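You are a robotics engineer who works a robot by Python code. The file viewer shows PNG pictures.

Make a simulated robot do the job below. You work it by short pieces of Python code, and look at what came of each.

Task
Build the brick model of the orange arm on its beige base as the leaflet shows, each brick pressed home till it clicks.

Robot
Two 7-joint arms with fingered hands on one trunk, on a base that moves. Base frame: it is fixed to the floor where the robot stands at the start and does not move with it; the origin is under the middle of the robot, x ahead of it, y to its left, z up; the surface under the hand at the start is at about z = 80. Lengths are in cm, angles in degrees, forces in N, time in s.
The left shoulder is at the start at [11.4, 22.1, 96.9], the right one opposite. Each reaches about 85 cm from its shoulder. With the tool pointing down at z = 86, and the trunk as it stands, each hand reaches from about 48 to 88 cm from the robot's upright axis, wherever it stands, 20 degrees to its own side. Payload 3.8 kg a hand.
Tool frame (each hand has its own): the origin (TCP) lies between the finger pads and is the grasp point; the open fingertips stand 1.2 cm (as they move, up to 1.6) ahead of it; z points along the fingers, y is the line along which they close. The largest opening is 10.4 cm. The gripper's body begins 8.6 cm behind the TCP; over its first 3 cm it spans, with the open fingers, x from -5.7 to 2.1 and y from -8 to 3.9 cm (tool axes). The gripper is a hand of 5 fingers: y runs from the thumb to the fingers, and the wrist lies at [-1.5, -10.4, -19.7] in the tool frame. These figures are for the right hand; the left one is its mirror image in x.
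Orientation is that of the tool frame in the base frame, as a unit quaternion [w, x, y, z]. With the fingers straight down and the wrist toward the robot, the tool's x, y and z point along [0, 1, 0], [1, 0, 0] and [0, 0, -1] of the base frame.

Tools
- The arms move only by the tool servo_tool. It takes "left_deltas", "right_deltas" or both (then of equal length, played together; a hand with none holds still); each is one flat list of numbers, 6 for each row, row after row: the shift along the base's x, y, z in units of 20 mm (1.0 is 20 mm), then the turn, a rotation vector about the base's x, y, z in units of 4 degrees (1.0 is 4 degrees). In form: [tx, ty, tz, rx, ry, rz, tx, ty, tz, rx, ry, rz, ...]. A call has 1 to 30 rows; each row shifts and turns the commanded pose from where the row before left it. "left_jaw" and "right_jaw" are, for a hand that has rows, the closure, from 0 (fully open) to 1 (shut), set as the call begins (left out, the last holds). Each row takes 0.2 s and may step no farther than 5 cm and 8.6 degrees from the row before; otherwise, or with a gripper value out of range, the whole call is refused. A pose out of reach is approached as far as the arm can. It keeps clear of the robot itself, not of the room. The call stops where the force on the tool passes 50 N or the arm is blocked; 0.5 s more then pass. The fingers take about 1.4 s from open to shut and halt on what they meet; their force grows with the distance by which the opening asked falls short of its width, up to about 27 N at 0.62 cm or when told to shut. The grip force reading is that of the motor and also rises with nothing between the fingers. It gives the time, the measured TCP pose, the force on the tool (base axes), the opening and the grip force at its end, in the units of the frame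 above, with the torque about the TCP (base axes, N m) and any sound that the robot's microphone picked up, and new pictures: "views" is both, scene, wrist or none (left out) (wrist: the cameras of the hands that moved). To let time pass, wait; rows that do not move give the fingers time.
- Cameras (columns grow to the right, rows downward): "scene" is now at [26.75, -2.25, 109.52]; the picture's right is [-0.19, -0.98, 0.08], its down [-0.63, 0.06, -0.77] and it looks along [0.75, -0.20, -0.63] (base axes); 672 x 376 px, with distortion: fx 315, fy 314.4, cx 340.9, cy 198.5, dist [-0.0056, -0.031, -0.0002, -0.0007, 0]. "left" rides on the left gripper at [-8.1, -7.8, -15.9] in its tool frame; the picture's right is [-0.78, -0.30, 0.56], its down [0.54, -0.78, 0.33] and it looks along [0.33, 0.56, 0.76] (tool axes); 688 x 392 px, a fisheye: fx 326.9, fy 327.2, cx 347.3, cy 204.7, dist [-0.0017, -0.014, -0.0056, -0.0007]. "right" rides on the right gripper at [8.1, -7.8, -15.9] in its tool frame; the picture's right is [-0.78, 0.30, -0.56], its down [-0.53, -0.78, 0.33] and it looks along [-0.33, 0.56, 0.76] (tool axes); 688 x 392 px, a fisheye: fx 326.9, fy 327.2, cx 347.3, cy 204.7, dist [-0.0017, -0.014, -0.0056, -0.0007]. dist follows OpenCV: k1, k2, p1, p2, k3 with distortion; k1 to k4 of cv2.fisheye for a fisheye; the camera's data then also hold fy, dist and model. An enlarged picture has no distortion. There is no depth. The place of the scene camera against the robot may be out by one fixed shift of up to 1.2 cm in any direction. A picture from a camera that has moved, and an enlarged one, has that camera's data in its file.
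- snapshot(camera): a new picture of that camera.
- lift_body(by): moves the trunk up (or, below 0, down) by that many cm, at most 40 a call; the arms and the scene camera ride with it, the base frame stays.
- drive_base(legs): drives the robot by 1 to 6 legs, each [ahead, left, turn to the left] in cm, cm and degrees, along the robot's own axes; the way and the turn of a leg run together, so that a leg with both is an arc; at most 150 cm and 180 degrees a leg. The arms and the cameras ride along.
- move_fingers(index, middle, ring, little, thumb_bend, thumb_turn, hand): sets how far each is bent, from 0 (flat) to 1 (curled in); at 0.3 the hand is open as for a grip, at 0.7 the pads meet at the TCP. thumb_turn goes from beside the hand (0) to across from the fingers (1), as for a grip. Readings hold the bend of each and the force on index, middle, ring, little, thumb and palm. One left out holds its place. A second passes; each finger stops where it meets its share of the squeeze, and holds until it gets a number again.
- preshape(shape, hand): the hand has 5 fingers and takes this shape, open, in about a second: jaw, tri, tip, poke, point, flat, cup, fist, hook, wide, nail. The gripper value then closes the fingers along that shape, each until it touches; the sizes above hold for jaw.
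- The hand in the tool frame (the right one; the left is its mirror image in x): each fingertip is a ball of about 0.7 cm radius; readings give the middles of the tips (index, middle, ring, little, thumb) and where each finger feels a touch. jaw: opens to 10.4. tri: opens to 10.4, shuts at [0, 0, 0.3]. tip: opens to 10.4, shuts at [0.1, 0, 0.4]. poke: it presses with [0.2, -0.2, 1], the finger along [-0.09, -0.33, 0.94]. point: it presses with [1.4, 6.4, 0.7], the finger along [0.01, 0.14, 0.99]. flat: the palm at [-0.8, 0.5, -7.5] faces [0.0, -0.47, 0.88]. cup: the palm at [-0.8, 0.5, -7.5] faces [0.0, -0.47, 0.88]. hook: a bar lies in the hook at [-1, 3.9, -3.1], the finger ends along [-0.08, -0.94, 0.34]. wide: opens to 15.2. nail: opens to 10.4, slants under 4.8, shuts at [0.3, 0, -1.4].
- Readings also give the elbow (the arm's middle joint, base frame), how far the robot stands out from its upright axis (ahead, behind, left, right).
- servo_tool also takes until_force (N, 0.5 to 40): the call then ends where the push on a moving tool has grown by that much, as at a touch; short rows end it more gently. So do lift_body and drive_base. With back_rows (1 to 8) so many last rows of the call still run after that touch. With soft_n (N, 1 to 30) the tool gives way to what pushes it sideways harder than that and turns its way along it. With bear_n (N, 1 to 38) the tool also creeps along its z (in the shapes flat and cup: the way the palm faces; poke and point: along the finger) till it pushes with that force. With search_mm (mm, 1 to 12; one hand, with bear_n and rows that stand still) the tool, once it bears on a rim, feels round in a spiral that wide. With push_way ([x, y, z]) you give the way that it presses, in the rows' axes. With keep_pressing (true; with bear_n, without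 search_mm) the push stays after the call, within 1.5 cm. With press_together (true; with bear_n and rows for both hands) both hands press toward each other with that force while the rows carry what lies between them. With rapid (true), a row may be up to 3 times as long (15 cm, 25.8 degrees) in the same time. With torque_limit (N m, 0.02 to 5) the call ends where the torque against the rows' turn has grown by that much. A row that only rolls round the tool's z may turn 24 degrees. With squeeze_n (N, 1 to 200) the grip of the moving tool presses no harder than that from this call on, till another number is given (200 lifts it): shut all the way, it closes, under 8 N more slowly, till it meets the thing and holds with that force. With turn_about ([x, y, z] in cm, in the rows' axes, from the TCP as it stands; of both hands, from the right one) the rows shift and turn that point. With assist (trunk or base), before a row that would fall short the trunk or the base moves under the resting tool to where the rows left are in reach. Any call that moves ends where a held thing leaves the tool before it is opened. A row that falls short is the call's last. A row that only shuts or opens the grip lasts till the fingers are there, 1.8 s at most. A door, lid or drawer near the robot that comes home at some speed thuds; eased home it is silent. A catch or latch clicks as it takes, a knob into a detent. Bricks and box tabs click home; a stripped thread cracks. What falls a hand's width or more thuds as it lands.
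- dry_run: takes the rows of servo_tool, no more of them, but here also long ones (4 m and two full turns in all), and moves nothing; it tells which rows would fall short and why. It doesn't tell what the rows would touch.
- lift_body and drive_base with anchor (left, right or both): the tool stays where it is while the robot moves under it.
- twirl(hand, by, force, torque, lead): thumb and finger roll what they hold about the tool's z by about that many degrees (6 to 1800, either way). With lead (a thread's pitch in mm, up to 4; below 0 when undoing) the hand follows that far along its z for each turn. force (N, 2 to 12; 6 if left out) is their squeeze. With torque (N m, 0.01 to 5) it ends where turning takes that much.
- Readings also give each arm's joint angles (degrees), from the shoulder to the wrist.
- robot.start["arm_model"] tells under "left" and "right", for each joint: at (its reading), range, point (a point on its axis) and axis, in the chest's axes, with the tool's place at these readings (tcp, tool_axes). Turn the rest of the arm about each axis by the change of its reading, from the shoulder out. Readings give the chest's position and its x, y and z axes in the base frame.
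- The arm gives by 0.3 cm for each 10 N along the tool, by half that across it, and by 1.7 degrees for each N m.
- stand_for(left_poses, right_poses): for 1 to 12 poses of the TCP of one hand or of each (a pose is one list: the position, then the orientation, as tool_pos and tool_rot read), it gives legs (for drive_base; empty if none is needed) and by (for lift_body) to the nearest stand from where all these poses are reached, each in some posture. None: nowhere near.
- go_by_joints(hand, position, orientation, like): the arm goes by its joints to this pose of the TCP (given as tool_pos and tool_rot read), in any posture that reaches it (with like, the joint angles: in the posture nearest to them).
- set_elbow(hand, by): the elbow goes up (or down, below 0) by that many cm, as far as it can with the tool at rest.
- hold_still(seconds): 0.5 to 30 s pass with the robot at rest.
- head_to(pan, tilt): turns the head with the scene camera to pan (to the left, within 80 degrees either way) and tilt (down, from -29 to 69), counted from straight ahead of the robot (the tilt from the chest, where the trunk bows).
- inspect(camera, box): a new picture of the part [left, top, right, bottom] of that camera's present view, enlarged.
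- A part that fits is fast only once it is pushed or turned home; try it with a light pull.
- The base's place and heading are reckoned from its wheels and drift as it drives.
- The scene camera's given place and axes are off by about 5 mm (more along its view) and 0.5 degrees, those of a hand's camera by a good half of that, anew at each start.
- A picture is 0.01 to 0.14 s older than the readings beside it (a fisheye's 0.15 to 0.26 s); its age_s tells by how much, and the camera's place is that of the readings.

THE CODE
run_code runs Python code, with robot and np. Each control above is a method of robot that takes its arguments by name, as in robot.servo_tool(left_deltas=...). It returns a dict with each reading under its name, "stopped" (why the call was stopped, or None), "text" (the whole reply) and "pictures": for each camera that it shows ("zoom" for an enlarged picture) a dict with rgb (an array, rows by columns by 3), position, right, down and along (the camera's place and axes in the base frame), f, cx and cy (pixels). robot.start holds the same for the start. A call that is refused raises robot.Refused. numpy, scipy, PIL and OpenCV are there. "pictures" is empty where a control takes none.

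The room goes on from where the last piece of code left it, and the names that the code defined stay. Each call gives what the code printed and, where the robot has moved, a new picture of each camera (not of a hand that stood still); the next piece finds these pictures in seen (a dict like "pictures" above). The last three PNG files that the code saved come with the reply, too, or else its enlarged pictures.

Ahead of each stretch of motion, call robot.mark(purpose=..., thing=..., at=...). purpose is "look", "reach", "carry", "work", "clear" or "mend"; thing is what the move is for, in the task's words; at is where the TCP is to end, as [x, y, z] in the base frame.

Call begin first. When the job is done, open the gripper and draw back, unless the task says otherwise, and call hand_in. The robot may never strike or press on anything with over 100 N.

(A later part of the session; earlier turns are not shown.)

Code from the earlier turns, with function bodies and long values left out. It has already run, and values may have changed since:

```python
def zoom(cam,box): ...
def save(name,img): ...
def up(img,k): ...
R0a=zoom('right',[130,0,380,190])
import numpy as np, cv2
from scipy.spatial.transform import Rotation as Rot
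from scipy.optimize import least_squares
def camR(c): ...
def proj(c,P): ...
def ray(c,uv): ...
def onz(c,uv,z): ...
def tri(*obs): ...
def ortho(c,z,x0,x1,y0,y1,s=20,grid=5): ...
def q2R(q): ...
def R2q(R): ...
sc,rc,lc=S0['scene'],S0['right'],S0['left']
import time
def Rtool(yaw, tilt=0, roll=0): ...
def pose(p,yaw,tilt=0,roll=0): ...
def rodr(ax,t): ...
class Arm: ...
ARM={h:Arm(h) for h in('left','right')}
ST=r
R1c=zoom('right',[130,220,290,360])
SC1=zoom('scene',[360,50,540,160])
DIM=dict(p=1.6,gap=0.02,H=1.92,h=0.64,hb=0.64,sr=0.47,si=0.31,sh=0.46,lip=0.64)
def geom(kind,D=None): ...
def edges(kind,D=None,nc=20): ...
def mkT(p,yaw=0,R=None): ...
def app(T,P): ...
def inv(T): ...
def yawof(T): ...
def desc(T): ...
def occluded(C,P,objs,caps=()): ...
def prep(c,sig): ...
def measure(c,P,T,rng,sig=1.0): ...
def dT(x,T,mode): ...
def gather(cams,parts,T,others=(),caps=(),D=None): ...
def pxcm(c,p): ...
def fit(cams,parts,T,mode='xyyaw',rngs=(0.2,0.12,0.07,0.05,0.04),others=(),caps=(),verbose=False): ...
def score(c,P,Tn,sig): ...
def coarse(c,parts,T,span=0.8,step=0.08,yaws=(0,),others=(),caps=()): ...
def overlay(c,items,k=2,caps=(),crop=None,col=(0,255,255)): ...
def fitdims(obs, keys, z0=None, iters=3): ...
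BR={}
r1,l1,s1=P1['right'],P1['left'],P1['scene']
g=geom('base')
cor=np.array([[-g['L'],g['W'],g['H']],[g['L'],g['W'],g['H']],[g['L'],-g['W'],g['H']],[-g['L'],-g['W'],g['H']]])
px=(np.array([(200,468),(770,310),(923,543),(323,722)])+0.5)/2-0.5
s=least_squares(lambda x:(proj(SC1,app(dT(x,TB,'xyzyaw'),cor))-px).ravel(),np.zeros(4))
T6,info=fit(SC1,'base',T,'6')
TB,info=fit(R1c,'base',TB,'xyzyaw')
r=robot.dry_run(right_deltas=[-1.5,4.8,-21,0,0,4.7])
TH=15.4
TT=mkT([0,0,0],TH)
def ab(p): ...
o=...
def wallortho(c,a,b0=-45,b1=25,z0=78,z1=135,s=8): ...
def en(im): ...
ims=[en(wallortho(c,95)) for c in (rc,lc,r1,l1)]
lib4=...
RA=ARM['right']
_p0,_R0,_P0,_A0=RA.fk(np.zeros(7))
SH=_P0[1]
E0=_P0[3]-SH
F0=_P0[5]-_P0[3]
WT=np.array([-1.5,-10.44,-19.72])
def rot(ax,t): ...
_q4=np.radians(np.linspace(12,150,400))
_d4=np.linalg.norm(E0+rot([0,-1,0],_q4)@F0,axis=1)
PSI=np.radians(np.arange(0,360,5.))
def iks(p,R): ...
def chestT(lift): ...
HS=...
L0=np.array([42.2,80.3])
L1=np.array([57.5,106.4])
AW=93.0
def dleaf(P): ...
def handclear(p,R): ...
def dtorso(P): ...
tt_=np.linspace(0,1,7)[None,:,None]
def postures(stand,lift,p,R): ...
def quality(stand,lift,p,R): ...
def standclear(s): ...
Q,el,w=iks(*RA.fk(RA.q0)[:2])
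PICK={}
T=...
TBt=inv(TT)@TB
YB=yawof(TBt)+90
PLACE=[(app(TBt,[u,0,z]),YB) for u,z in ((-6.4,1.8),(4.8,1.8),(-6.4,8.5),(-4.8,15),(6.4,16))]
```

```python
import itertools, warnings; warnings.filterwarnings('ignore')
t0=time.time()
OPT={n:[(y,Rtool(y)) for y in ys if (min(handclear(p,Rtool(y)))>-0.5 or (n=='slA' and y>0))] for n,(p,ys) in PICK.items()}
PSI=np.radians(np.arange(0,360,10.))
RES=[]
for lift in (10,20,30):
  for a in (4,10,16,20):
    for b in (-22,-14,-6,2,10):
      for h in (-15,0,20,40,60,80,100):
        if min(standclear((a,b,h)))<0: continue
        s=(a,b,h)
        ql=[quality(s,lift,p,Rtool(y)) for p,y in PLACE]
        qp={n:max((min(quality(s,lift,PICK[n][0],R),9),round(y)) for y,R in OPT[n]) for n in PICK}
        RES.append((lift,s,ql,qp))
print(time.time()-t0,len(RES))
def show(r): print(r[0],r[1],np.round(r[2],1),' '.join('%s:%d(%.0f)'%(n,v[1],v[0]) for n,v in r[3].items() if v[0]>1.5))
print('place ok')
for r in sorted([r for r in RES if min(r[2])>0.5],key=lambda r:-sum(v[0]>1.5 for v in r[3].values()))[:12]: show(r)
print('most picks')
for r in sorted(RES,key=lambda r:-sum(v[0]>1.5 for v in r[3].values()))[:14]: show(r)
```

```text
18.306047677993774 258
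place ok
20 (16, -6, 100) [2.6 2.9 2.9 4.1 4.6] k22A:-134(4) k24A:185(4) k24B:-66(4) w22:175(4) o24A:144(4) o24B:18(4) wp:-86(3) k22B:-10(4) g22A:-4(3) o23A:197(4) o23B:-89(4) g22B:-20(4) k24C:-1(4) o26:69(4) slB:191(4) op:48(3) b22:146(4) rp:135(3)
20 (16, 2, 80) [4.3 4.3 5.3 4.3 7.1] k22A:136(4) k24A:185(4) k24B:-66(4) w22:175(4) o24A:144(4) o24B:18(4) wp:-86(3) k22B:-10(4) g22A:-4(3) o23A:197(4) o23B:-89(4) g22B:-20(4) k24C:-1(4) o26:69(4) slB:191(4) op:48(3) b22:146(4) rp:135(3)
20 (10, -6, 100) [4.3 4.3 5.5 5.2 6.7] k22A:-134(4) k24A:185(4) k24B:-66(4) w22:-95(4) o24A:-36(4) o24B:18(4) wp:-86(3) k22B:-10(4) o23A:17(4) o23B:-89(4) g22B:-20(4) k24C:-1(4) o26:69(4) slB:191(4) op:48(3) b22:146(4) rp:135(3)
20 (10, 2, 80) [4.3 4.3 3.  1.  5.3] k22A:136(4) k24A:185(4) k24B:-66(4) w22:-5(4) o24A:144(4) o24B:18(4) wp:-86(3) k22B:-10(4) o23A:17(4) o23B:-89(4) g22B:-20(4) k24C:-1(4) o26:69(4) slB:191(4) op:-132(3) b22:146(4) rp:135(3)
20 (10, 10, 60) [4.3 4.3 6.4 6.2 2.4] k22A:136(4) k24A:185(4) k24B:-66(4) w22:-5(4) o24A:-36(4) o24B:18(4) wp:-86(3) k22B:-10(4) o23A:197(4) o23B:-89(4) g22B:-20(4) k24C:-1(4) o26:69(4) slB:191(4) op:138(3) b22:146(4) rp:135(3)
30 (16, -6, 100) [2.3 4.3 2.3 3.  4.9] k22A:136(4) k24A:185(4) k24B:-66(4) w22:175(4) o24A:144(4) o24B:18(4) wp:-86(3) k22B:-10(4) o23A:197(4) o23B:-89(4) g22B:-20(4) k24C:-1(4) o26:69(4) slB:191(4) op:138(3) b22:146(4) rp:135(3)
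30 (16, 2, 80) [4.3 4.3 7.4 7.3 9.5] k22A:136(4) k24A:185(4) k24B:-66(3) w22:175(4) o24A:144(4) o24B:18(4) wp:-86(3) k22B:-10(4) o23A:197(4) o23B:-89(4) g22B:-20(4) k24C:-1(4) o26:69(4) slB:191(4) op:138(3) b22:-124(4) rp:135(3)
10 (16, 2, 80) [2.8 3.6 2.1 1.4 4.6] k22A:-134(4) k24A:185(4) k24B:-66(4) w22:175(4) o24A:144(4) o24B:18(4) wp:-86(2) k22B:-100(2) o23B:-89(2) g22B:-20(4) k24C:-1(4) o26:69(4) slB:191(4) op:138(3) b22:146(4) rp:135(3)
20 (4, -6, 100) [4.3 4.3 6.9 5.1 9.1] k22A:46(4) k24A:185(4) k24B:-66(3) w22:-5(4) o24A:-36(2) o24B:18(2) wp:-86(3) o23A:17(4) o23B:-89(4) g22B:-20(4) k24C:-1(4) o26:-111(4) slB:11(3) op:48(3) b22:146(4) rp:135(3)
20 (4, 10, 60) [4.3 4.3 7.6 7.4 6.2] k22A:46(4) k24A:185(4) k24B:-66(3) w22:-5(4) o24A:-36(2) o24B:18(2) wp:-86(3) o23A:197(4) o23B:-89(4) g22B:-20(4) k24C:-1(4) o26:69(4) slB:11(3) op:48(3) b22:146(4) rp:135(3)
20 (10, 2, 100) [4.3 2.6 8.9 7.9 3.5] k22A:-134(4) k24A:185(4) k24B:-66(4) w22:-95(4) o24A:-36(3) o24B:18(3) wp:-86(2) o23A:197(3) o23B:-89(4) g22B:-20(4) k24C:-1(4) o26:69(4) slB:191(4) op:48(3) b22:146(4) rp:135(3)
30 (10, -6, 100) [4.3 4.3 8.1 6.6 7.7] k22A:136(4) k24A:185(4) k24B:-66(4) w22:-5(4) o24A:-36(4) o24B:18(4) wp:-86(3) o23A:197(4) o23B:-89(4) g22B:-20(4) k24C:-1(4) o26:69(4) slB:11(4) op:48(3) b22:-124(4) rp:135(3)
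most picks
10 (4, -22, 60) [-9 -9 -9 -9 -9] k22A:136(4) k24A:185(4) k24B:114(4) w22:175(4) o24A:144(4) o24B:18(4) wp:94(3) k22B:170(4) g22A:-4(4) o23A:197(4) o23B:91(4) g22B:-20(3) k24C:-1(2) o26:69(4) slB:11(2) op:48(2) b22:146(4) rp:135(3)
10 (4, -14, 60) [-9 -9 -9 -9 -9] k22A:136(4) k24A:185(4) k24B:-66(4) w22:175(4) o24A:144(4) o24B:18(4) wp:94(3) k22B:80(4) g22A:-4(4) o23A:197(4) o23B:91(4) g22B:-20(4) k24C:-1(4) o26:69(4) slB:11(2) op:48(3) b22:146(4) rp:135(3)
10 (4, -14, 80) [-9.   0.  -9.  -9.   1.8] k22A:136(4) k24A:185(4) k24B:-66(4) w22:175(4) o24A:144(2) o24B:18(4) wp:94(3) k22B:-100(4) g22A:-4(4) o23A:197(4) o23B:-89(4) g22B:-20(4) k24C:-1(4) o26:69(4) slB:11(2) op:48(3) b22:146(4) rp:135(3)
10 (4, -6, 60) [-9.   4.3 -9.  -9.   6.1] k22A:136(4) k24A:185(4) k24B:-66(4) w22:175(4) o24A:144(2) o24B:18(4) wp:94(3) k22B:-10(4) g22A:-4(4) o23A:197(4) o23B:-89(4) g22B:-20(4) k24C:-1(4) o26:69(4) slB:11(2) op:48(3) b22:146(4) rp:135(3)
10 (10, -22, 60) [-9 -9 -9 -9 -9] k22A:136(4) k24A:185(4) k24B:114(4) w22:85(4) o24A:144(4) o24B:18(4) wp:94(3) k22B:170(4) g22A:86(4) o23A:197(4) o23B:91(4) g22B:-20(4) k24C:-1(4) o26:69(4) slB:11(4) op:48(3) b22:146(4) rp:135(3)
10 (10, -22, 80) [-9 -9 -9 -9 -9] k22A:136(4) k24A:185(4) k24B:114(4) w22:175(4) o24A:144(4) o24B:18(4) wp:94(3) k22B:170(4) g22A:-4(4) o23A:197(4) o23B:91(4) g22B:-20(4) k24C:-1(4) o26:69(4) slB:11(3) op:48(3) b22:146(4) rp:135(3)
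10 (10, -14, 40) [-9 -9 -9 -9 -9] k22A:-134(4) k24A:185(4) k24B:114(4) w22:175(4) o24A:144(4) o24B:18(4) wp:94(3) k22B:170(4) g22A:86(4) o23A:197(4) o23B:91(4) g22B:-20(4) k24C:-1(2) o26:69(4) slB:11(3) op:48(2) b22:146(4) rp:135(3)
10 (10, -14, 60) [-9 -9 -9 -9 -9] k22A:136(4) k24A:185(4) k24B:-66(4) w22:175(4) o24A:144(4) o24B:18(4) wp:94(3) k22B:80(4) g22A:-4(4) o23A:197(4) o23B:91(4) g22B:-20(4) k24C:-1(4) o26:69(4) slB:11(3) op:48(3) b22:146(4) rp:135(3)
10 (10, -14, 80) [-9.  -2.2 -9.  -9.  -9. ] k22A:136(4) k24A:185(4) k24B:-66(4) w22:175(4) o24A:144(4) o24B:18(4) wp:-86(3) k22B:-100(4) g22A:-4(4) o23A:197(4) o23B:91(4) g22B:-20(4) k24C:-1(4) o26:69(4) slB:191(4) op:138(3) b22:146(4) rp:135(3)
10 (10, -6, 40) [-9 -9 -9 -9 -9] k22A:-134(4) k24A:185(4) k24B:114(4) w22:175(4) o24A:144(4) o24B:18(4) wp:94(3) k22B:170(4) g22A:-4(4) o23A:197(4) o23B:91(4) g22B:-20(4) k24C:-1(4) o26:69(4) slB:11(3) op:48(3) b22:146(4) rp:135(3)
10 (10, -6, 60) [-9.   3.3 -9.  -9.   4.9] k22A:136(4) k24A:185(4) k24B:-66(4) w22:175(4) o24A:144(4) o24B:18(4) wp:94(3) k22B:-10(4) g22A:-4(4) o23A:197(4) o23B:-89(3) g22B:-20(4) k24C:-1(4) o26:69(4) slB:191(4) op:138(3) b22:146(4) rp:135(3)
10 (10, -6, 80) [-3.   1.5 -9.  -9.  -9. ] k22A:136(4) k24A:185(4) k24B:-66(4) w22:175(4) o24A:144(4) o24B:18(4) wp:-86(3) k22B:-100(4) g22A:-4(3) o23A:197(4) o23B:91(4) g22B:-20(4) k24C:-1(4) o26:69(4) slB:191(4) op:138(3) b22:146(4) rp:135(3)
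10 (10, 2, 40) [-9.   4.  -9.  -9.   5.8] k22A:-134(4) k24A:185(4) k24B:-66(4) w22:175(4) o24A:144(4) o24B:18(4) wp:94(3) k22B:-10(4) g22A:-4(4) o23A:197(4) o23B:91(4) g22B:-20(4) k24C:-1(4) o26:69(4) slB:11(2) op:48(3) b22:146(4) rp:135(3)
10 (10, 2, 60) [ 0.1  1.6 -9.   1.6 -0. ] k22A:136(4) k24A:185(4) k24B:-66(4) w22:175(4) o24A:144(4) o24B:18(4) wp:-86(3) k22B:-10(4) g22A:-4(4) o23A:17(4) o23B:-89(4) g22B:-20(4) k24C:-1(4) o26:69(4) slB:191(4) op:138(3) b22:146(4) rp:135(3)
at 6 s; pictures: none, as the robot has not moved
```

```python
def qual2(stand,lift,p,R,ret=False):
    o=postures(stand,lift,np.asarray(p,float),R)
    if o is None: return -9
    Q,el,cl,cb,jm=o
    v=np.minimum(np.minimum(cl,cb+1),jm/2); v=np.where((Q[:,1]<85)&(Q[:,5]<-10),v,-9)
    if ret: i=v.argmax(); return v[i],Q[i],el[i],int((v>1).sum())
    return float(v.max())
RES2=[]
t0=time.time()
for lift in (0,10,15,20,26):
  for a in (0,4,8,12,16):
    for b in (-16,-8,0,8,16):
      for h in (-15,0,15,30,45):
        if min(standclear((a,b,h)))<0: continue
        s=(a,b,h)
        ql=[qual2(s,lift,p,Rtool(y)) for p,y in PLACE]
        if min(ql[:2])<2: continue
        qp={n:max((min(qual2(s,lift,PICK[n][0],R),9),round(y)) for y,R in OPT[n]) for n in PICK}
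        RES2.append((lift,s,ql,qp))
print(time.time()-t0,len(RES2))
print('all places')
for r in sorted([r for r in RES2 if min(r[2])>2],key=lambda r:-sum(v[0]>1.5 for v in r[3].values()))[:16]: show(r)
print('low places')
for r in sorted(RES2,key=lambda r:-sum(v[0]>1.5 for v in r[3].values()))[:12]: show(r)
```

```text
7.993851661682129 253
all places
10 (12, 16, 30) [3.5 4.3 2.7 5.1 7.4] k22A:-134(4) k24A:185(4) k24B:-66(4) w22:85(4) o24A:-36(2) o24B:18(4) wp:-86(3) k22B:-10(4) o23A:17(4) o23B:-89(4) g22B:-20(4) k24C:-1(3) o26:69(4) slB:11(2) op:-42(2) b22:146(2) rp:-135(2)
15 (12, 16, 30) [ 4.3  4.3  2.6  3.6 10.4] k22A:136(4) k24A:185(4) k24B:-66(4) w22:-5(4) o24A:-36(2) o24B:18(4) wp:-86(3) k22B:-10(4) o23A:197(4) o23B:-89(4) g22B:-20(4) k24C:-1(4) o26:69(4) slB:11(2) op:48(3) b22:146(2) rp:135(2)
20 (12, 16, 30) [ 4.3  4.3  4.   3.5 11.6] k22A:136(4) k24A:185(4) k24B:-66(4) w22:-5(4) o24A:-36(2) o24B:18(4) wp:-86(3) k22B:-10(4) o23A:197(4) o23B:91(4) g22B:-20(4) k24C:-1(4) o26:69(4) slB:11(2) op:48(3) b22:146(4) rp:135(3)
15 (8, 16, 45) [4.3 4.3 7.5 8.6 8.3] k22A:46(4) k24A:185(4) k24B:-66(4) w22:-5(4) o24A:-36(2) o24B:18(3) wp:-86(3) o23A:17(4) o23B:-89(4) g22B:-20(4) k24C:-1(4) o26:69(4) slB:11(3) op:48(3) b22:146(3) rp:-135(3)
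20 (8, 16, 45) [ 4.3  4.3  8.1  7.9 11.5] k22A:46(4) k24A:185(4) k24B:-66(3) w22:-5(4) o24A:-36(2) o24B:18(2) wp:-86(3) o23A:197(4) o23B:-89(4) g22B:-20(4) k24C:-1(4) o26:69(4) slB:11(3) op:48(3) b22:-124(2) rp:135(3)
10 (8, 16, 45) [4.3 4.3 8.1 7.2 4. ] k22A:46(3) k24A:185(2) k24B:-66(4) w22:-95(3) o24B:18(3) wp:-86(3) o23A:17(4) o23B:-89(4) g22B:-20(4) k24C:-1(4) o26:69(4) slB:11(2) op:48(3) b22:146(3) rp:135(3)
10 (8, 16, 30) [4.3 4.3 3.6 5.9 9.1] k22A:46(4) k24A:185(2) k24B:-66(3) w22:-5(4) o24B:18(2) wp:-86(3) k22B:-10(4) o23A:17(4) o23B:-89(4) g22B:-20(4) k24C:-1(3) o26:69(4) op:48(2) rp:135(3)
15 (8, 16, 30) [ 4.3  4.3  3.8  4.8 11.1] k22A:46(4) k24A:185(2) k24B:-66(2) w22:-5(4) o24B:18(2) wp:-86(3) k22B:-10(4) o23A:197(4) o23B:-89(4) g22B:-20(3) k24C:-1(3) o26:69(4) op:48(2) rp:135(3)
26 (8, 16, 45) [ 4.3  4.3 10.2  8.5 13. ] k22A:46(4) k24B:-66(2) w22:-5(4) o24A:-36(2) wp:-86(3) o23A:197(4) o23B:-89(4) g22B:-20(4) k24C:-1(4) o26:-111(4) slB:11(2) op:48(3) b22:146(4) rp:135(3)
26 (12, 16, 30) [ 4.3  4.3  7.1  5.1 11.9] k22A:46(4) k24A:185(2) k24B:-66(3) w22:-5(4) o24B:18(2) wp:-86(3) o23A:197(4) o23B:-89(4) g22B:-20(4) k24C:-1(4) o26:69(4) op:48(3) b22:146(4) rp:135(3)
20 (12, 16, 15) [4.3 4.3 3.1 2.5 9.8] k22A:46(4) w22:-5(4) o24B:18(2) wp:-86(3) k22B:-10(4) o23A:197(4) o23B:91(4) g22B:-20(2) k24C:-1(3) o26:69(3) op:48(2) b22:146(2) rp:135(2)
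20 (4, 16, 45) [ 4.3  4.3  9.3  9.2 12.7] k22A:46(4) w22:-5(4) wp:-86(3) o23A:197(4) o23B:-89(4) g22B:-20(3) k24C:-1(3) o26:69(2) slB:11(2) op:48(2) b22:146(2) rp:135(2)
26 (16, 16, 15) [ 4.3  4.3  5.6  3.4 10.9] k22A:46(4) k24B:-66(2) w22:-5(4) wp:-86(3) o23A:197(4) o23B:91(4) g22B:-20(3) k24C:-1(4) o26:69(3) op:48(3) b22:146(4) rp:135(3)
10 (4, 16, 45) [ 4.3  4.3  9.  10.   6.1] k22A:46(4) k24A:185(2) w22:-5(3) wp:-86(3) o23A:17(4) o23B:-89(4) g22B:-20(4) k24C:-1(4) o26:69(3) op:48(3) rp:135(3)
15 (4, 16, 45) [4.3 4.3 8.6 9.7 9.2] k22A:46(4) w22:-5(4) wp:-86(3) o23A:17(4) o23B:-89(4) g22B:-20(4) k24C:-1(4) o26:69(3) slB:11(2) op:48(3) rp:135(3)
20 (8, 16, 30) [ 4.3  4.3  5.4  5.  11.3] k22A:46(4) w22:-5(4) wp:-86(3) o23A:197(4) o23B:-89(4) g22B:-20(3) k24C:-1(3) o26:69(3) op:48(2) b22:146(2) rp:135(3)
low places
20 (12, 8, 45) [ 3.6  4.3 -9.  -9.  10.1] k22A:136(4) k24A:185(4) k24B:-66(4) w22:85(4) o24A:144(4) o24B:18(4) wp:-86(3) k22B:-10(4) g22A:-4(4) o23A:197(4) o23B:-89(4) g22B:-20(4) k24C:-1(4) o26:69(4) slB:11(2) op:48(3) b22:-124(3) rp:135(3)
26 (12, 0, 45) [ 3.3  2.7 -9.  -9.   2.7] k22A:136(4) k24A:185(4) k24B:-66(4) w22:85(4) o24A:-36(2) o24B:18(4) wp:94(3) k22B:-10(4) g22A:-4(4) o23A:197(4) o23B:91(4) g22B:-20(4) k24C:-1(4) o26:69(4) slB:11(3) op:48(3) b22:146(4) rp:135(3)
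10 (12, 16, 30) [3.5 4.3 2.7 5.1 7.4] k22A:-134(4) k24A:185(4) k24B:-66(4) w22:85(4) o24A:-36(2) o24B:18(4) wp:-86(3) k22B:-10(4) o23A:17(4) o23B:-89(4) g22B:-20(4) k24C:-1(3) o26:69(4) slB:11(2) op:-42(2) b22:146(2) rp:-135(2)
15 (12, 16, 30) [ 4.3  4.3  2.6  3.6 10.4] k22A:136(4) k24A:185(4) k24B:-66(4) w22:-5(4) o24A:-36(2) o24B:18(4) wp:-86(3) k22B:-10(4) o23A:197(4) o23B:-89(4) g22B:-20(4) k24C:-1(4) o26:69(4) slB:11(2) op:48(3) b22:146(2) rp:135(2)
20 (8, 8, 45) [ 4.3  4.3  0.7 -9.  11.3] k22A:136(4) k24A:185(4) k24B:-66(4) w22:-95(4) o24A:-36(2) o24B:18(4) wp:-86(3) k22B:-10(4) o23A:197(4) o23B:-89(4) g22B:-20(4) k24C:-1(4) o26:69(4) slB:11(2) op:48(3) b22:146(3) rp:135(3)
20 (12, 16, 30) [ 4.3  4.3  4.   3.5 11.6] k22A:136(4) k24A:185(4) k24B:-66(4) w22:-5(4) o24A:-36(2) o24B:18(4) wp:-86(3) k22B:-10(4) o23A:197(4) o23B:91(4) g22B:-20(4) k24C:-1(4) o26:69(4) slB:11(2) op:48(3) b22:146(4) rp:135(3)
26 (12, 0, 30) [ 3.2  4.3 -9.  -9.   0.8] k22A:136(4) k24A:185(4) k24B:-66(4) w22:85(4) o24B:18(4) wp:94(3) k22B:-10(4) g22A:-4(4) o23A:197(4) o23B:91(4) g22B:-20(2) k24C:-1(3) o26:69(4) slB:11(2) op:48(2) b22:146(4) rp:135(2)
26 (12, 8, 45) [ 3.2  4.3  2.6  0.1 10.5] k22A:136(4) k24A:185(4) k24B:-66(4) w22:-5(4) o24A:-36(2) o24B:18(4) wp:-86(3) k22B:-10(4) o23A:197(4) o23B:91(4) g22B:-20(4) k24C:-1(4) o26:69(4) slB:11(3) op:48(3) b22:146(4) rp:135(3)
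15 (8, 16, 45) [4.3 4.3 7.5 8.6 8.3] k22A:46(4) k24A:185(4) k24B:-66(4) w22:-5(4) o24A:-36(2) o24B:18(3) wp:-86(3) o23A:17(4) o23B:-89(4) g22B:-20(4) k24C:-1(4) o26:69(4) slB:11(3) op:48(3) b22:146(3) rp:-135(3)
20 (8, 16, 45) [ 4.3  4.3  8.1  7.9 11.5] k22A:46(4) k24A:185(4) k24B:-66(3) w22:-5(4) o24A:-36(2) o24B:18(2) wp:-86(3) o23A:197(4) o23B:-89(4) g22B:-20(4) k24C:-1(4) o26:69(4) slB:11(3) op:48(3) b22:-124(2) rp:135(3)
26 (8, 0, 45) [ 4.3  4.3 -9.  -9.   3.9] k22A:136(4) k24A:185(4) k24B:-66(4) w22:85(4) o24B:18(4) wp:-86(3) k22B:-10(4) o23A:197(4) o23B:91(4) g22B:-20(4) k24C:-1(4) o26:69(4) slB:11(2) op:48(3) b22:146(4) rp:135(3)
26 (12, 8, 30) [ 4.3  4.3  1.3 -9.   7.9] k22A:136(4) k24A:185(4) k24B:-66(4) w22:-5(4) o24B:18(4) wp:-86(3) k22B:-10(4) o23A:197(4) o23B:91(4) g22B:-20(4) k24C:-1(4) o26:69(4) slB:11(2) op:48(3) b22:146(4) rp:135(3)
at 6 s; pictures: none, as the robot has not moved
```

```python
def rep(stand,lift,name,p,y,tilt=0,roll=0):
    R=Rtool(y,tilt,roll); o=postures(stand,lift,np.asarray(p,float),R)
    if o is None: print('  %-6s %4d none'%(name,y)); return
    Q,el,cl,cb,jm=o; m=(Q[:,1]<88)&(Q[:,5]<0)&(cb>-1)
    if not m.any(): print('  %-6s %4d no natural'%(name,y)); return
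    Q,el,cl,cb,jm=[v[m] for v in o]; o_=np.argsort(el[:,2]); lo=o_[0]; best=np.minimum(np.minimum(cl,cb+1),jm/2).argmax()
    print('  %-6s %4d n=%d low: el%s cl %.1f q%s | best: el%s cl %.1f cb %.1f jm %d'%(name,y,m.sum(),np.round(el[lo]).astype(int),cl[lo],np.round(Q[lo]).astype(int),np.round(el[best]).astype(int),cl[best],cb[best],jm[best]))
PSI=np.radians(np.arange(0,360,5.))
cases=[('k22A',46),('k24A',95),('k24B',24),('w22',-5),('o24A',54),('o24A',144),('wp',94),('wp',4),('o24B',18),('o23A',17),('o23B',91),('o23B',-89),('g22A',-4),('k22B',-10),('b22',146),('rp',135),('rp',45),('g22B',-20),('o26',69),('slB',11),('op',48),('k24C',-1),('k24C',89)]
for stand,lift in (((10,0,30),20),((10,8,45),22),((14,-10,10),22)):
    print(stand,lift,np.round(standclear(stand),1))
    for n,y in cases: rep(stand,lift,n,PICK[n][0],y)
    for (p,y) in PLACE: rep(stand,lift,'pl%d'%p[2],p,y)
    for y in (93,-87): rep(stand,lift,'plR',PLACE[1][0],y)
```

```text
33  21  36  67  17 -69 -31] | best: el[ 53 -11 119] cl 3.6 cb 7.0 jm 16
  o23A     17 n=54 low: el[ 26 -19  91] cl -7.7 q[  5  -1  77 115  33 -94 -56] | best: el[ 53 -13 116] cl 3.6 cb 7.5 jm 24
  o23B     91 n=22 low: el[ 18 -37 100] cl 1.1 q[ -34   23   74   89   78 -115 -115] | best: el[ 16 -40 104] cl 3.6 cb 7.9 jm 10
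  o23B    -89 n=43 low: el[30 -6 93] cl -5.2 q[ 26 -19  94 130 -32 -73  18] | best: el[ 44  -3 104] cl 3.6 cb 3.4 jm 13
  g22A     -4 n=57 low: el[ 44 -29 101] cl 2.5 q[ 30  37  54  52  17 -63 -32] | best: el[ 40 -36 104] cl 3.6 cb 10.8 jm 33
  k22B    -10 n=63 low: el[ 37 -27  95] cl -3.3 q[ 16  24  65  79  17 -72 -27] | best: el[ 53 -18 115] cl 3.6 cb 8.7 jm 28
  b22     146 n=37 low: el[ 46 -20 100] cl -2.1 q[  40   27   -9   61   61 -113 -113] | best: el[ 53 -22 119] cl 3.6 cb 9.6 jm 11
  rp      135 n=55 low: el[ 45 -11 101] cl -2.3 q[  47    9   10   52   34 -111 -110] | best: el[ 53 -18 117] cl 2.5 cb 8.7 jm 9
  rp       45 n=32 low: el[ 32 -15  92] cl -6.6 q[ 16   2   9  99  15 -76 -24] | best: el[ 52 -26 123] cl -1.8 cb 10.2 jm 3
  g22B    -20 n=57 low: el[ 46 -11 102] cl -1.8 q[ 49  11   9  49 -22 -65  40] | best: el[ 54 -16 118] cl 3.6 cb 8.4 jm 7
  o26      69 n=56 low: el[ 43 -17  97] cl -3.1 q[ 35  15  25  69  34 -87 -66] | best: el[ 52  -6 121] cl 3.6 cb 5.7 jm 9
  slB      11 n=37 low: el[ 38 -13  94] cl -4.3 q[ 27   5   9  85  -4 -71   9] | best: el[ 53 -23 122] cl 1.8 cb 9.7 jm 8
  op       48 n=47 low: el[43 -9 99] cl -3.3 q[ 42   3   5  61  15 -65 -27] | best: el[ 54 -15 120] cl 2.9 cb 8.0 jm 7
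  k24C     -1 n=57 low: el[ 45  -9 100] cl -3.3 q[ 47   5   5  54 -15 -63  27] | best: el[ 53 -14 119] cl 3.5 cb 7.8 jm 7
  k24C     89 none
  pl82      3 none
  pl82      3 n=33 low: el[29 -7 93] cl -5.4 q[  26  -19  106  135   22 -103  -73] | best: el[ 53 -15 117] cl 4.3 cb 8.0 jm 8
  pl88      3 none
  pl95      3 none
  pl96      3 none
  plR      93 n=23 low: el[ 17 -34  97] cl -1.5 q[ -30   16   65  109   77 -113 -100] | best: el[ 53 -17 116] cl 4.3 cb 8.5 jm 11
  plR     -87 n=32 low: el[ 11 -24  95] cl -3.7 q[ -30   -6   40  139  -19 -101   76] | best: el[ 46   2 119] cl 4.3 cb 2.7 jm 4
(10, 8, 45) 22 [ 7.   4.3 33.5]
  k22A     46 n=53 low: el[ 37 -14  95] cl -3.0 q[   5   18   92   87   36 -104  -83] | best: el[ 27 -29 105] cl 3.6 cb 8.0 jm 22
  k24A     95 n=44 low: el[ 40 -17  98] cl -0.4 q[   3   29   67   74   48 -114 -106] | best: el[ 38 -26 104] cl 3.6 cb 9.7 jm 20
  k24B     24 n=57 low: el[ 45 -19 103] cl 1.9 q[ 10  42  78  49  34 -74 -64] | best: el[ 42 -27 109] cl 3.6 cb 11.1 jm 31
  w22      -5 n=55 low: el[ 36 -12  95] cl -3.6 q[  5  15  83  91  21 -75 -33] | best: el[ 29 -27 103] cl 3.6 cb 8.0 jm 29
  o24A     54 n=62 low: el[ 42 -12  97] cl -2.4 q[ 12  24  70  76  36 -94 -76] | best: el[ 38 -25 103] cl 3.6 cb 9.6 jm 44
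  o24A    144 none
  wp       94 none
  wp        4 n=53 low: el[ 37 -16  97] cl -2.0 q[  2  23  95  79  29 -80 -54] | best: el[ 28 -30 107] cl 3.0 cb 8.4 jm 17
  o24B     18 n=57 low: el[ 45 -13 100] cl -2.9 q[ 17  32  64  63  26 -70 -44] | best: el[ 57  -5 118] cl 3.6 cb 9.9 jm 20
  o23A     17 n=47 low: el[ 32 -14  94] cl -4.2 q[ -1  11 107  95  37 -97 -71] | best: el[ 17 -29 108] cl 3.6 cb 5.8 jm 7
  o23B     91 n=10 low: el[ 26 -30 106] cl 3.6 q[ -44   28   92   54   69 -115 -139] | best: el[ 25 -32 110] cl 3.6 cb 8.1 jm 8
  o23B    -89 n=47 low: el[28 -7 93] cl -5.5 q[  3  -3 111 112 -13 -75  23] | best: el[ 11 -24 107] cl 3.6 cb 3.0 jm 9
  g22A     -4 none
  k22B    -10 n=54 low: el[ 41 -21 102] cl 3.0 q[ -1  39  95  55  26 -66 -43] | best: el[ 35 -31 110] cl 3.6 cb 10.3 jm 18
  b22     146 n=18 low: el[ 45 -17 101] cl -3.0 q[   7   42   19   74   70 -114 -118] | best: el[ 53 -20 120] cl 3.6 cb 12.1 jm 19
  rp      135 n=40 low: el[45 -9 99] cl -1.9 q[  20   27   25   71   51 -115 -110] | best: el[ 55 -16 121] cl 3.0 cb 11.6 jm 10
  rp       45 n=46 low: el[30 -5 93] cl -5.5 q[  3  -2  42 109  23 -80 -41] | best: el[ 52   9 129] cl -0.7 cb 6.4 jm 0
  g22B    -20 n=57 low: el[45 -4 99] cl -2.1 q[ 28  19  38  68 -16 -65  25] | best: el[ 53   9 120] cl 3.6 cb 6.8 jm 18
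  o26      69 n=55 low: el[44 -9 98] cl -2.9 q[ 19  23  55  73  36 -94 -77] | best: el[ 56   3 119] cl 3.6 cb 8.3 jm 21
  slB      11 n=53 low: el[36 -4 94] cl -4.4 q[ 12   6  41  97   3 -71  -7] | best: el[ 52  10 128] cl 2.4 cb 6.3 jm 4
  op       48 n=55 low: el[41 -3 96] cl -3.1 q[ 21  12  30  81  22 -72 -36] | best: el[ 51  13 124] cl 3.0 cb 5.6 jm 8
  k24C     -1 n=55 low: el[43 -3 97] cl -3.2 q[ 25  15  30  76  -7 -66  14] | best: el[ 51  12 122] cl 3.6 cb 5.7 jm 13
  k24C     89 none
  pl82      3 n=24 low: el[30  5 95] cl -3.3 q[  26  -17  127  134   29 -101  -77] | best: el[ 57  -9 118] cl 4.3 cb 10.6 jm 8
  pl82      3 n=38 low: el[29 -7 93] cl -5.5 q[   7   -2  124  114   36 -102  -72] | best: el[ 54 -17 118] cl 4.3 cb 11.6 jm 12
  pl88      3 n=15 low: el[31  3 94] cl -4.0 q[  24  -12  125  142   29 -113  -70] | best: el[ 56  -3 114] cl 2.3 cb 9.3 jm 1
  pl95      3 none
  pl96      3 n=25 low: el[ 25 -16  95] cl -3.4 q[ -13    5  120  123   54 -113  -46] | best: el[ 53 -17 132] cl 18.5 cb 11.3 jm 21
  plR      93 n=22 low: el[ 21 -26 102] cl 3.5 q[ -40   13   85   86   76 -114 -120] | best: el[ 19 -29 107] cl 4.3 cb 6.2 jm 11
  plR     -87 n=37 low: el[31  4 95] cl -3.7 q[ 24 -15 109 129 -26 -72  19] | best: el[ 56   1 117] cl 4.3 cb 8.7 jm 13
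(14, -10, 10) 22 [ 9.1  3.9 20.4]
  k22A     46 n=34 low: el[ 27 -33  94] cl -4.9 q[ 10   3  18 102  30 -85 -51] | best: el[ 39 -54 121] cl 3.6 cb 11.4 jm 15
  k24A     95 n=41 low: el[ 38 -31  98] cl -0.3 q[  32    4    7   71   38 -100  -86] | best: el[ 47 -44 120] cl 3.6 cb 9.1 jm 14
  k24B     24 n=57 low: el[ 39 -34 100] cl 1.2 q[ 36  11  13  64  22 -66 -34] | best: el[ 41 -26 102] cl 3.6 cb 3.0 jm 14
  w22      -5 n=33 low: el[ 29 -32  94] cl -4.3 q[ 14   3  10  97  -1 -70   5] | best: el[ 43 -50 123] cl 3.6 cb 10.5 jm 10
  o24A     54 n=40 low: el[ 38 -29  99] cl 0.1 q[ 34   2   6  69  27 -75 -51] | best: el[ 48 -41 121] cl 3.6 cb 8.4 jm 12
  o24A    144 none
  wp       94 n=56 low: el[ 40 -38 101] cl 2.4 q[  37   18   23   57   37 -107 -106] | best: el[ 38 -42 102] cl 3.0 cb 7.6 jm 14
  wp        4 n=38 low: el[ 27 -33  94] cl -4.8 q[ 10   2  25 100  11 -72 -19] | best: el[ 48 -20 124] cl 3.0 cb 2.7 jm 6
  o24B     18 n=58 low: el[ 42 -29 103] cl 3.6 q[ 45   3   5  51   9 -57 -16] | best: el[ 42 -30 103] cl 3.6 cb 4.5 jm 28
  o23A     17 n=26 low: el[ 17 -31  93] cl -5.3 q[ -9  -5  30 122  24 -79 -35] | best: el[ 25 -60 118] cl 3.6 cb 12.3 jm 19
  o23B     91 n=32 low: el[ 15 -44  96] cl -2.1 q[ -18   18   43  109   66 -114 -101] | best: el[ 50 -30 119] cl 3.6 cb 5.6 jm 7
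  o23B    -89 n=20 low: el[  9 -32  95] cl -3.0 q[-26  -4  18 134 -31 -98  75] | best: el[ 26 -60 119] cl 3.6 cb 12.3 jm 9
  g22A     -4 n=57 low: el[ 40 -37 101] cl 2.2 q[ 38  15  22  59   8 -60 -15] | best: el[ 42 -31 102] cl 3.6 cb 4.7 jm 25
  k22B    -10 n=55 low: el[ 32 -35  96] cl -2.9 q[ 20   8  30  86   5 -69 -11] | best: el[ 48 -21 116] cl 3.6 cb 2.9 jm 7
  b22     146 none
  rp      135 none
  rp       45 n=32 low: el[ 35 -22  98] cl -3.2 q[ 31 -12 -20  69   7 -63 -13] | best: el[ 49 -23 123] cl -2.0 cb 3.6 jm 0
  g22B    -20 none
  o26      69 n=45 low: el[ 44 -25 106] cl 0.5 q[ 53  -4  -4  38  33 -67 -61] | best: el[ 49 -31 115] cl 3.6 cb 5.8 jm 20
  slB      11 n=33 low: el[ 40 -19 103] cl -2.7 q[ 45 -16 -14  47 -16 -57  24] | best: el[ 48 -21 120] cl 0.0 cb 3.0 jm 0
  op       48 none
  k24C     -1 none
  k24C     89 none
  pl82      3 none
  pl82      3 n=16 low: el[  2 -31  99] cl 0.8 q[-40  -8  22 143  19 -63 -15] | best: el[  2 -34 100] cl 1.3 cb 2.1 jm 1
  pl88      3 none
  pl95      3 none
  pl96      3 none
  plR      93 n=24 low: el[ 16 -39  94] cl -4.1 q[ -14   10   30  119   57 -113  -90] | best: el[ 21 -60 116] cl 4.3 cb 12.0 jm 11
  plR     -87 n=6 low: el[ 12 -35  94] cl -4.1 q[ -20    4   -5  132  -37 -113   90] | best: el[ 35 -55 114] cl 4.3 cb 11.3 jm 5
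at 6 s; pictures: none, as the robot has not moved
```

```python
lib5=r'''
def Ttool(r=None,h='right'):
    r=r or ST; return mkT(r[h+'_tool_pos'],R=q2R(r[h+'_tool_rot']))
def brief(r):
    global ST
    ST=r; T=inv(TT)@Ttool(r); e=Rot.from_matrix(Rtool(0).T@np.eye(3)).as_matrix()
    yv=T[:3,1]; yaw=np.degrees(np.arctan2(yv[1],yv[0])); t=Rot.from_matrix(Rtool(yaw).T@T[:3,:3]).as_rotvec(degrees=True)
    extra=[l for l in r['text'].split('\n') if not l.startswith(('left_','right_','time','trunk','robot x','stands','chest','head pan'))]
    print('t=%.1f tcp(ab)=%s yaw=%.1f tilt=%s F=%s w=%.2f gf=%.1f ff=%s el=%s q=%s stop=%s %s'%(r['time'],np.round(T[:3,3],2),yaw,np.round(t[:2],1),np.round(np.array(r['right_ft_force'])@TT[:3,:3],1),r['right_gripper_width'],r['right_grip_force'],r['right_finger forces'],np.round(ab(r['right_elbow'])).astype(int),np.round(r['right_joint angles']).astype(int),r['stopped'],extra or ''))
    return r
def stand():
    x,y,h=ST['robot x, y, heading']; p=ab([x,y,0]); return np.array([p[0],p[1],h-yawof(TT)])
def leg(s0,s1):
    d=app(inv(mkT([s0[0],s0[1],0],s0[2])),[s1[0],s1[1],0])[:2]; th=np.radians(s1[2]-s0[2])
    if abs(th)>1e-4:
        V=np.array([[np.sin(th),-(1-np.cos(th))],[1-np.cos(th),np.sin(th)]])/th; d=np.linalg.solve(V,d)
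    return [float(d[0]),float(d[1]),float(np.degrees(th))]
def W(p,yaw,tilt=0,roll=0): return mkT(p,R=Rtool(yaw,tilt,roll))   # table frame pose
def path(Ts,v=3.0,w=7.5,rnd=2.5,ease=True):
    """Ts: poses (table frame) from the present one on; returns sampled poses"""
    P=[];Rr=[]
    for A,B in zip(Ts[:-1],Ts[1:]):
        rv=Rot.from_matrix(B[:3,:3]@A[:3,:3].T).as_rotvec(); c=max(np.linalg.norm(B[:3,3]-A[:3,3])/v,np.degrees(np.linalg.norm(rv))/w)
        n=max(2,int(c*20))
        for t in np.arange(n)/n: P.append(A[:3,3]+(B[:3,3]-A[:3,3])*t); Rr.append(Rot.from_rotvec(rv*t).as_matrix()@A[:3,:3])
    P.append(Ts[-1][:3,3]); Rr.append(Ts[-1][:3,:3]); X=np.c_[np.array(P),np.array(Rr).reshape(-1,9)]
    from scipy.ndimage import gaussian_filter1d
    sg=rnd*20/v/2 if ease else 0.5; pad=int(2.5*sg)+1
    sg=min(sg,len(X)/2); pad=int(2.5*sg)+1
    X=gaussian_filter1d(np.vstack([X[:1]]*pad+[X]+[X[-1:]]*pad),sg,axis=0,mode='nearest',truncate=2.5)
    n=max(1,int(np.ceil((len(X)-1)/20))); idx=np.linspace(0,len(X)-1,n+1).round().astype(int); out=[Ts[0]]
    for i in idx[1:-1]:
        U,_,V=np.linalg.svd(X[i,3:].reshape(3,3)); out.append(mkT(X[i,:3],R=U@V))
    return out+[Ts[-1]]
def rows(Ps):
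    o=[]
    for A,B in zip(Ps[:-1],Ps[1:]):
        o+=list(TT[:3,:3]@(B[:3,3]-A[:3,3])/2)+list(TT[:3,:3]@Rot.from_matrix(B[:3,:3]@A[:3,:3].T).as_rotvec(degrees=True)/4)
    return [float(x) for x in o]
def cur(): return inv(TT)@Ttool()
def check(Ps):
    hc=np.array([handclear(T[:3,3],T[:3,:3]) for T in Ps]).min(0)
    d=robot.dry_run(right_deltas=rows(Ps[::max(1,(len(Ps)+27)//29)]+([Ps[-1]] if len(Ps)>30 else [])))['text'].split('\n')[0]
    print('rows',len(Ps)-1,'hand clear (leaflet, wall)',np.round(hc,1),d[:260]); return d.startswith('every')
def move(Ts,jaw=None,v=3.0,w=7.5,rnd=2.5,chk=True,**kw):
    Ps=path([cur()]+list(Ts),v,w,rnd)
    if chk and not check(Ps): raise RuntimeError('not in reach')
    R_=rows(Ps)
    while R_:
        a=dict(kw); 
        if jaw is not None: a['right_jaw']=jaw; jaw=None
        r=robot.servo_tool(right_deltas=R_[:180],**a); R_=R_[180:]
        if r['stopped']: break
    return brief(r)
'''
open('lib5.py','w').write(lib5); exec(lib5)
BT={n:[k,inv(TT)@T] for n,(k,T) in BR.items()}; TBt=inv(TT)@TB
print(stand(),standclear((10,-10,5)))
robot.mark(purpose='reach', thing='black 2x2 brick', at=app(TT,PICK['k22A'][0]).tolist())
r=robot.drive_base(legs=[leg(stand(),(10,-10,5))]); brief(r); print(stand(),r['stands out'],r['chest position'])
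r=robot.head_to(pan=-25,tilt=45); ST=r
```

```text
[ -0.12  -0.13 -15.3 ] (11.496773659844958, 8.912638967179497, 21.65497704084477)
t=8.3 tcp(ab)=[ 63.97 -26.44 124.14] yaw=5.0 tilt=[-0.3  0. ] F=[ 1.1 -0.   0.2] w=10.38 gf=0.2 ff=[0.1, 0.0, 0.1, 0.0, 0.0, 0.0] el=[ 41 -47 119] q=[  88   39  -37   98   58 -112   37] stop=None 
[10.59 -9.87  4.9 ] [59.8, 38.5, 48.8, 47.2] [12.07, -7.0, 120.49]
at 10 s; pictures: scene, right, left
```

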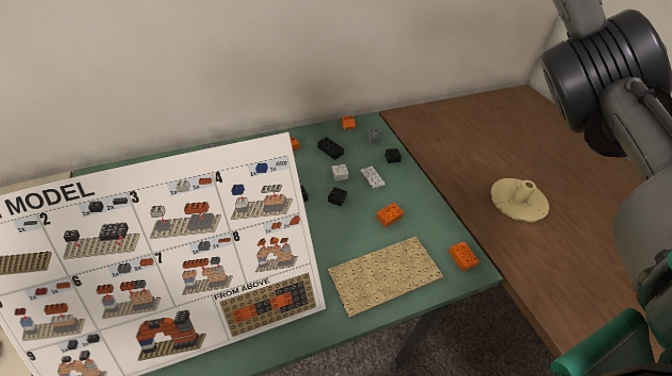

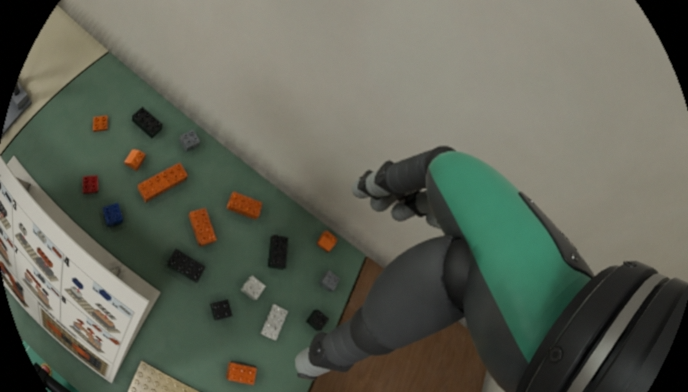

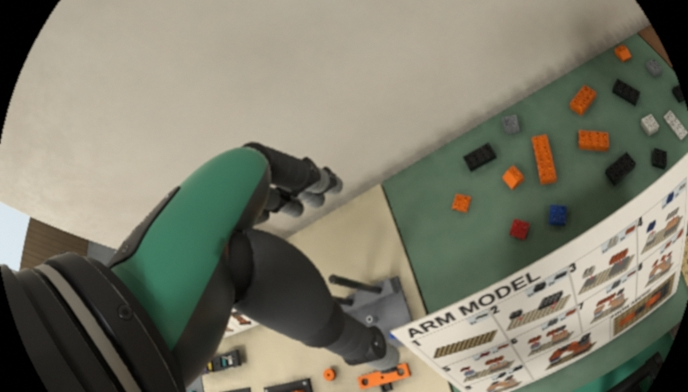

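```python
lib6=r'''
def tcam(c):
    """camera dict with its place in the table frame"""
    d={k:v for k,v in c.items()}; Ri=TT[:3,:3].T; R=camR(c); p=np.array(c['position'],float)
    if c.get('name')=='right':
        Tt=c['tool']; p=p+Tt[:3,:3]@CAL[:3]; R=(Tt[:3,:3]@Rot.from_rotvec(CAL[3:6],degrees=True).as_matrix()@Tt[:3,:3].T@R.T).T
    d['position']=ab(p); d['right'],d['down'],d['along']=R@Ri.T; d['raw']=c
    return d
CAL=np.zeros(6)
def snap(cam):
    c=robot.snapshot(camera=cam)['pictures'][cam]; c['name']=cam; c['tool']=Ttool(); return c
_last={}
def zoomat(cam,P,half=None,margin=8,mn=112):
    """enlarged picture round points P (table frame); returns raw camera dict"""
    key=(cam,ST['time'])
    if key not in _last: _last[key]=snap(cam)
    c=tcam(_last[key]); P=np.atleast_2d(P)
    if half: P=np.vstack([P+np.array(o)*half for o in([1,1,0],[1,-1,0],[-1,1,0],[-1,-1,0])])
    u=proj(c,P); lo=u.min(0)-margin; hi=u.max(0)+margin; h,w=c['rgb'].shape[:2]; m=(lo+hi)/2
    sz=np.maximum(hi-lo,[mn,mn*(0.56 if cam=='scene' else 1)])/2
    box=np.r_[np.maximum(m-sz,0),np.minimum(m+sz,[w,h])]
    z=zoom(cam,[int(v) for v in box]); z['name']=cam; z['tool']=Ttool(); return z
def corners(k,T,top=True):
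    g=geom(k); return app(T,[[x*g['L'],y*g['W'],z] for x in(-1,1) for y in(-1,1) for z in(0,g['H']+0.4)])
def relocate(zs,parts,span=1.2):
    """fit known parts (table frame) in raw cameras zs; moves TT"""
    global TT
    cs=[tcam(z) for z in zs]; cen=np.mean([T[:3,3] for k,T in parts],0); T0=mkT([cen[0],cen[1],0]); pl=[(k,inv(T0)@T) for k,T in parts]
    T,s=coarse(cs[0],pl,T0,span=span,step=0.1,yaws=(-2,-1,0,1,2))
    T,info=fit(cs,pl,T,'xyyaw'); T4,i4=fit(cs,pl,T,'xyzyaw',rngs=(0.07,0.05))
    print('relocate: score %.2f shift %s yaw %.2f inl %.2f | free z: %s inl %.2f'%(s,np.round(T[:2,3]-cen[:2],2),yawof(T),info['inl'],np.round(T4[:3,3]-T0[:3,3],2),i4['inl']))
    TT=TT@T@inv(T0)
'''
open('lib6.py','w').write(lib6); exec(lib6)
names=['k22A','w22','wp','k24B','o24A','k24A','o24B']
z=zoomat('right',np.vstack([corners(*BT[n]) for n in names]))
relocate([z],[BT[n] for n in names])
V_high=z
zb=zoom('right',[0,140,190,390]); zb['name']='right'; zb['tool']=Ttool()
save('a.png',up(zb['rgb'],1.5))
print(stand())
```

```text
relocate: score 0.53 shift [0.08 0.1 ] yaw 0.19 inl 0.91 | free z: [0.07 0.1  0.06] inl 0.90
[10.55 -9.76  4.61]
at 10 s; pictures: a.png
```

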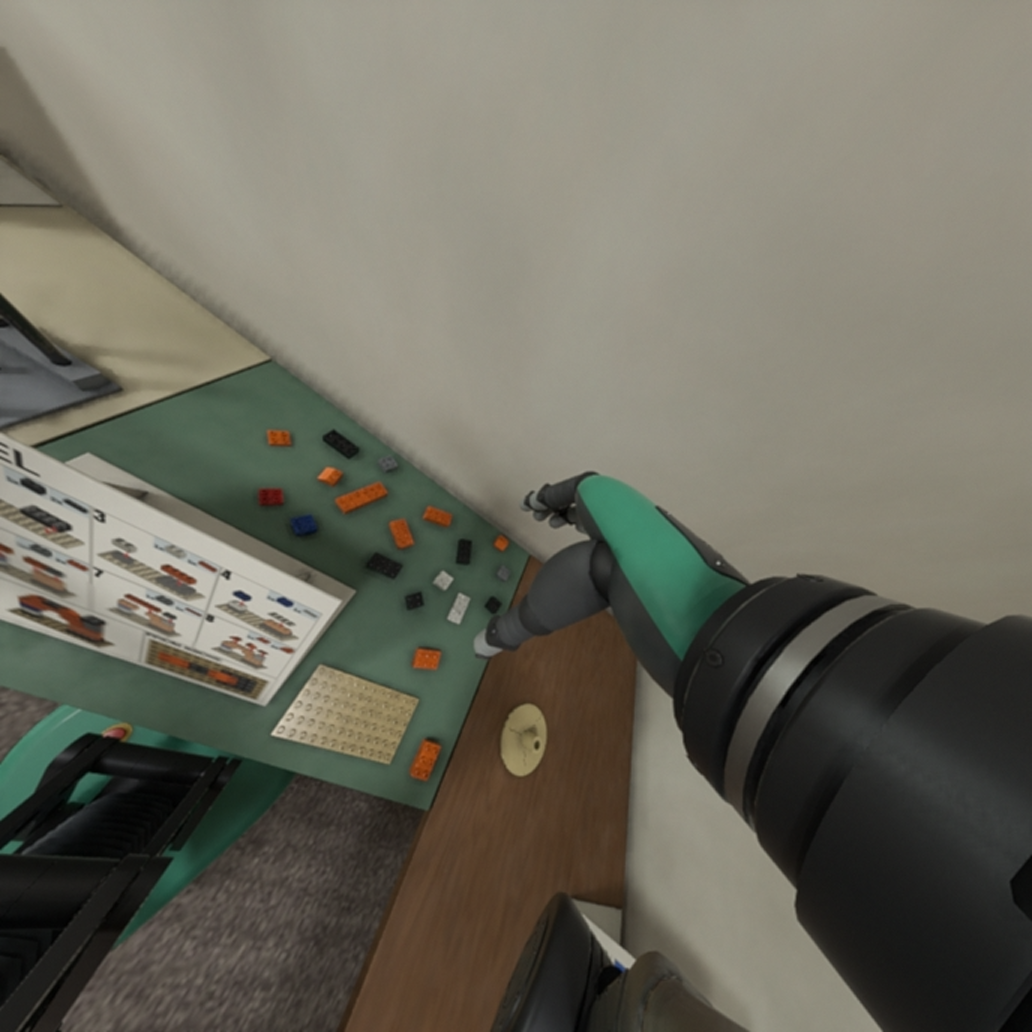

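```python
def zb_(cam,box):
    z=zoom(cam,box); z['name']=cam; z['tool']=Ttool(); return tcam(z)
z1=zb_('right',[70,220,182,332]); z2=zb_('right',[5,135,95,225])
save('a.png',np.hstack([z1['rgb'],z2['rgb']]))
print(z1['position'])
```

```text
[ 55.52 -19.15 140.11]
at 10 s; pictures: a.png
```

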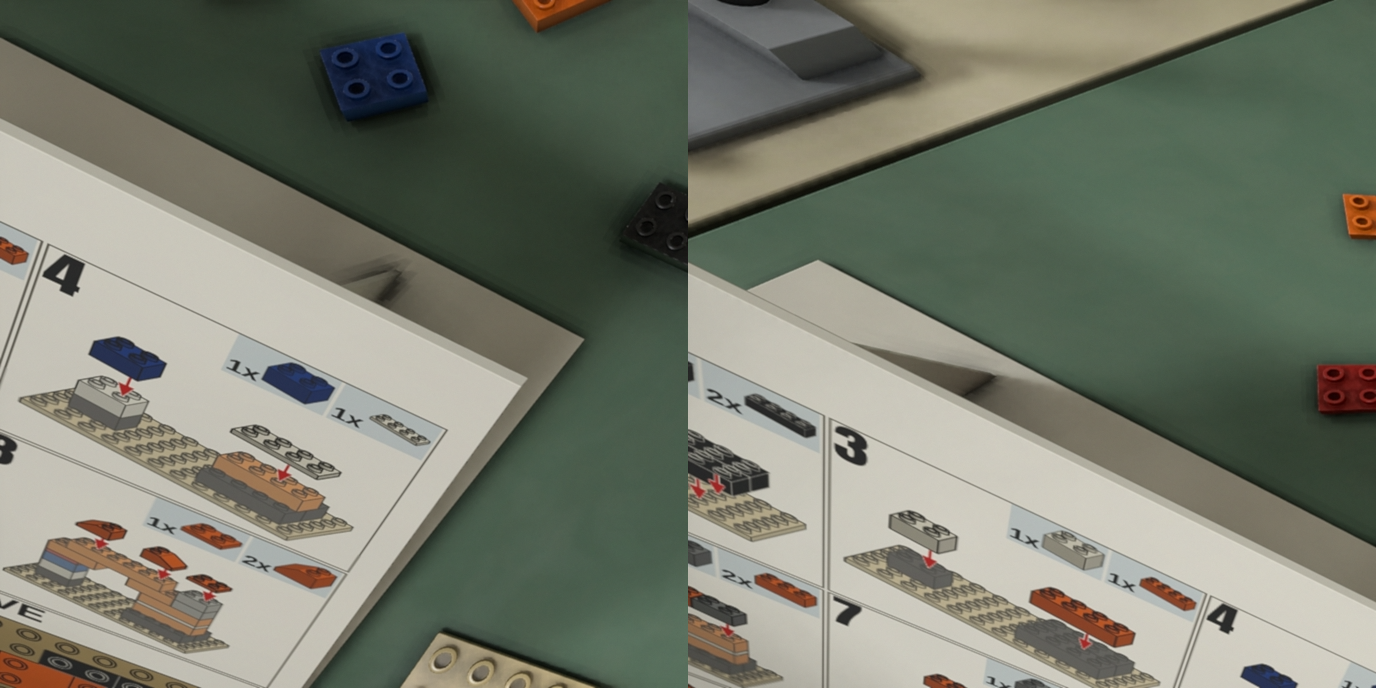

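```python
print('props',onz(z1,(400,266),80.5),onz(z2,(995-688,376),80.5),'foot',onz(z1,(584,339),80.4),onz(z2,(817-688,261),80.4))
print('top corner',tri((z1,(527,379)),(tcam(dict(R0a)),(143.5,91))))
k,T=BT['k22A']; y=yawof(T)+90
robot.mark(purpose='reach', thing='black 2x2 brick', at=app(TT,[T[0,3],T[1,3],81.5]).tolist())
r=brief(robot.preshape(shape='tri',hand='right')); print(r['right_fingertips'],r['right_bend'])
r=move([W([T[0,3],T[1,3]-1,100],y),W([T[0,3],T[1,3],86],y)],jaw=0.5); print(r['right_fingertips'],r['right_bend'])
```

```text
props [60.28 -9.5  80.5 ] [59.56 15.45 80.5 ] foot [ 61.26 -17.98  80.4 ] [60.36 23.99 80.4 ]
top corner (array([ 57.29, -18.04, 106.58]), [0.02935854214777889, 0.029358542147779443])
t=10.4 tcp(ab)=[ 63.89 -26.51 124.14] yaw=4.8 tilt=[-0.3  0. ] F=[0.  0.9 0.6] w=10.21 gf=0.1 ff=[0.1, 0.0, 0.0, 0.1, 0.1, 0.0] el=[ 41 -46 119] q=[  88   39  -37   98   58 -112   37] stop=None 
[[0.9, 5.79, 0.35], [-0.87, 5.9, 0.46], [-2.46, -0.72, -5.33], [-3.67, -0.96, -5.41], [0.05, -5.86, 0.23]] [0.31, 0.3, 0.94, 0.92, 0.3, 0.97]
rows 15 hand clear (leaflet, wall) [ 7.3 21.3] every row is in reach
t=13.8 tcp(ab)=[ 64.97 -28.69  86.04] yaw=46.3 tilt=[ 0.2 -0.3] F=[ 0.6 -0.4  0.3] w=5.16 gf=0.0 ff=[0.0, 0.1, 0.0, 0.0, 0.0, 0.0] el=[ 30 -53 106] q=[ 42  56 -44  96  72 -55 -15] stop=None ["right joints allow a turn about the tool's z of: [180.0, -150.0]"]
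[[0.8, 3.36, 0.42], [-0.91, 3.25, 0.33], [-2.53, -0.7, -5.53], [-3.73, -0.89, -6.24], [0.05, -3.38, 0.34]] [0.5, 0.51, 0.95, 0.96, 0.5, 1.0]
at 14 s; pictures: scene, right
```

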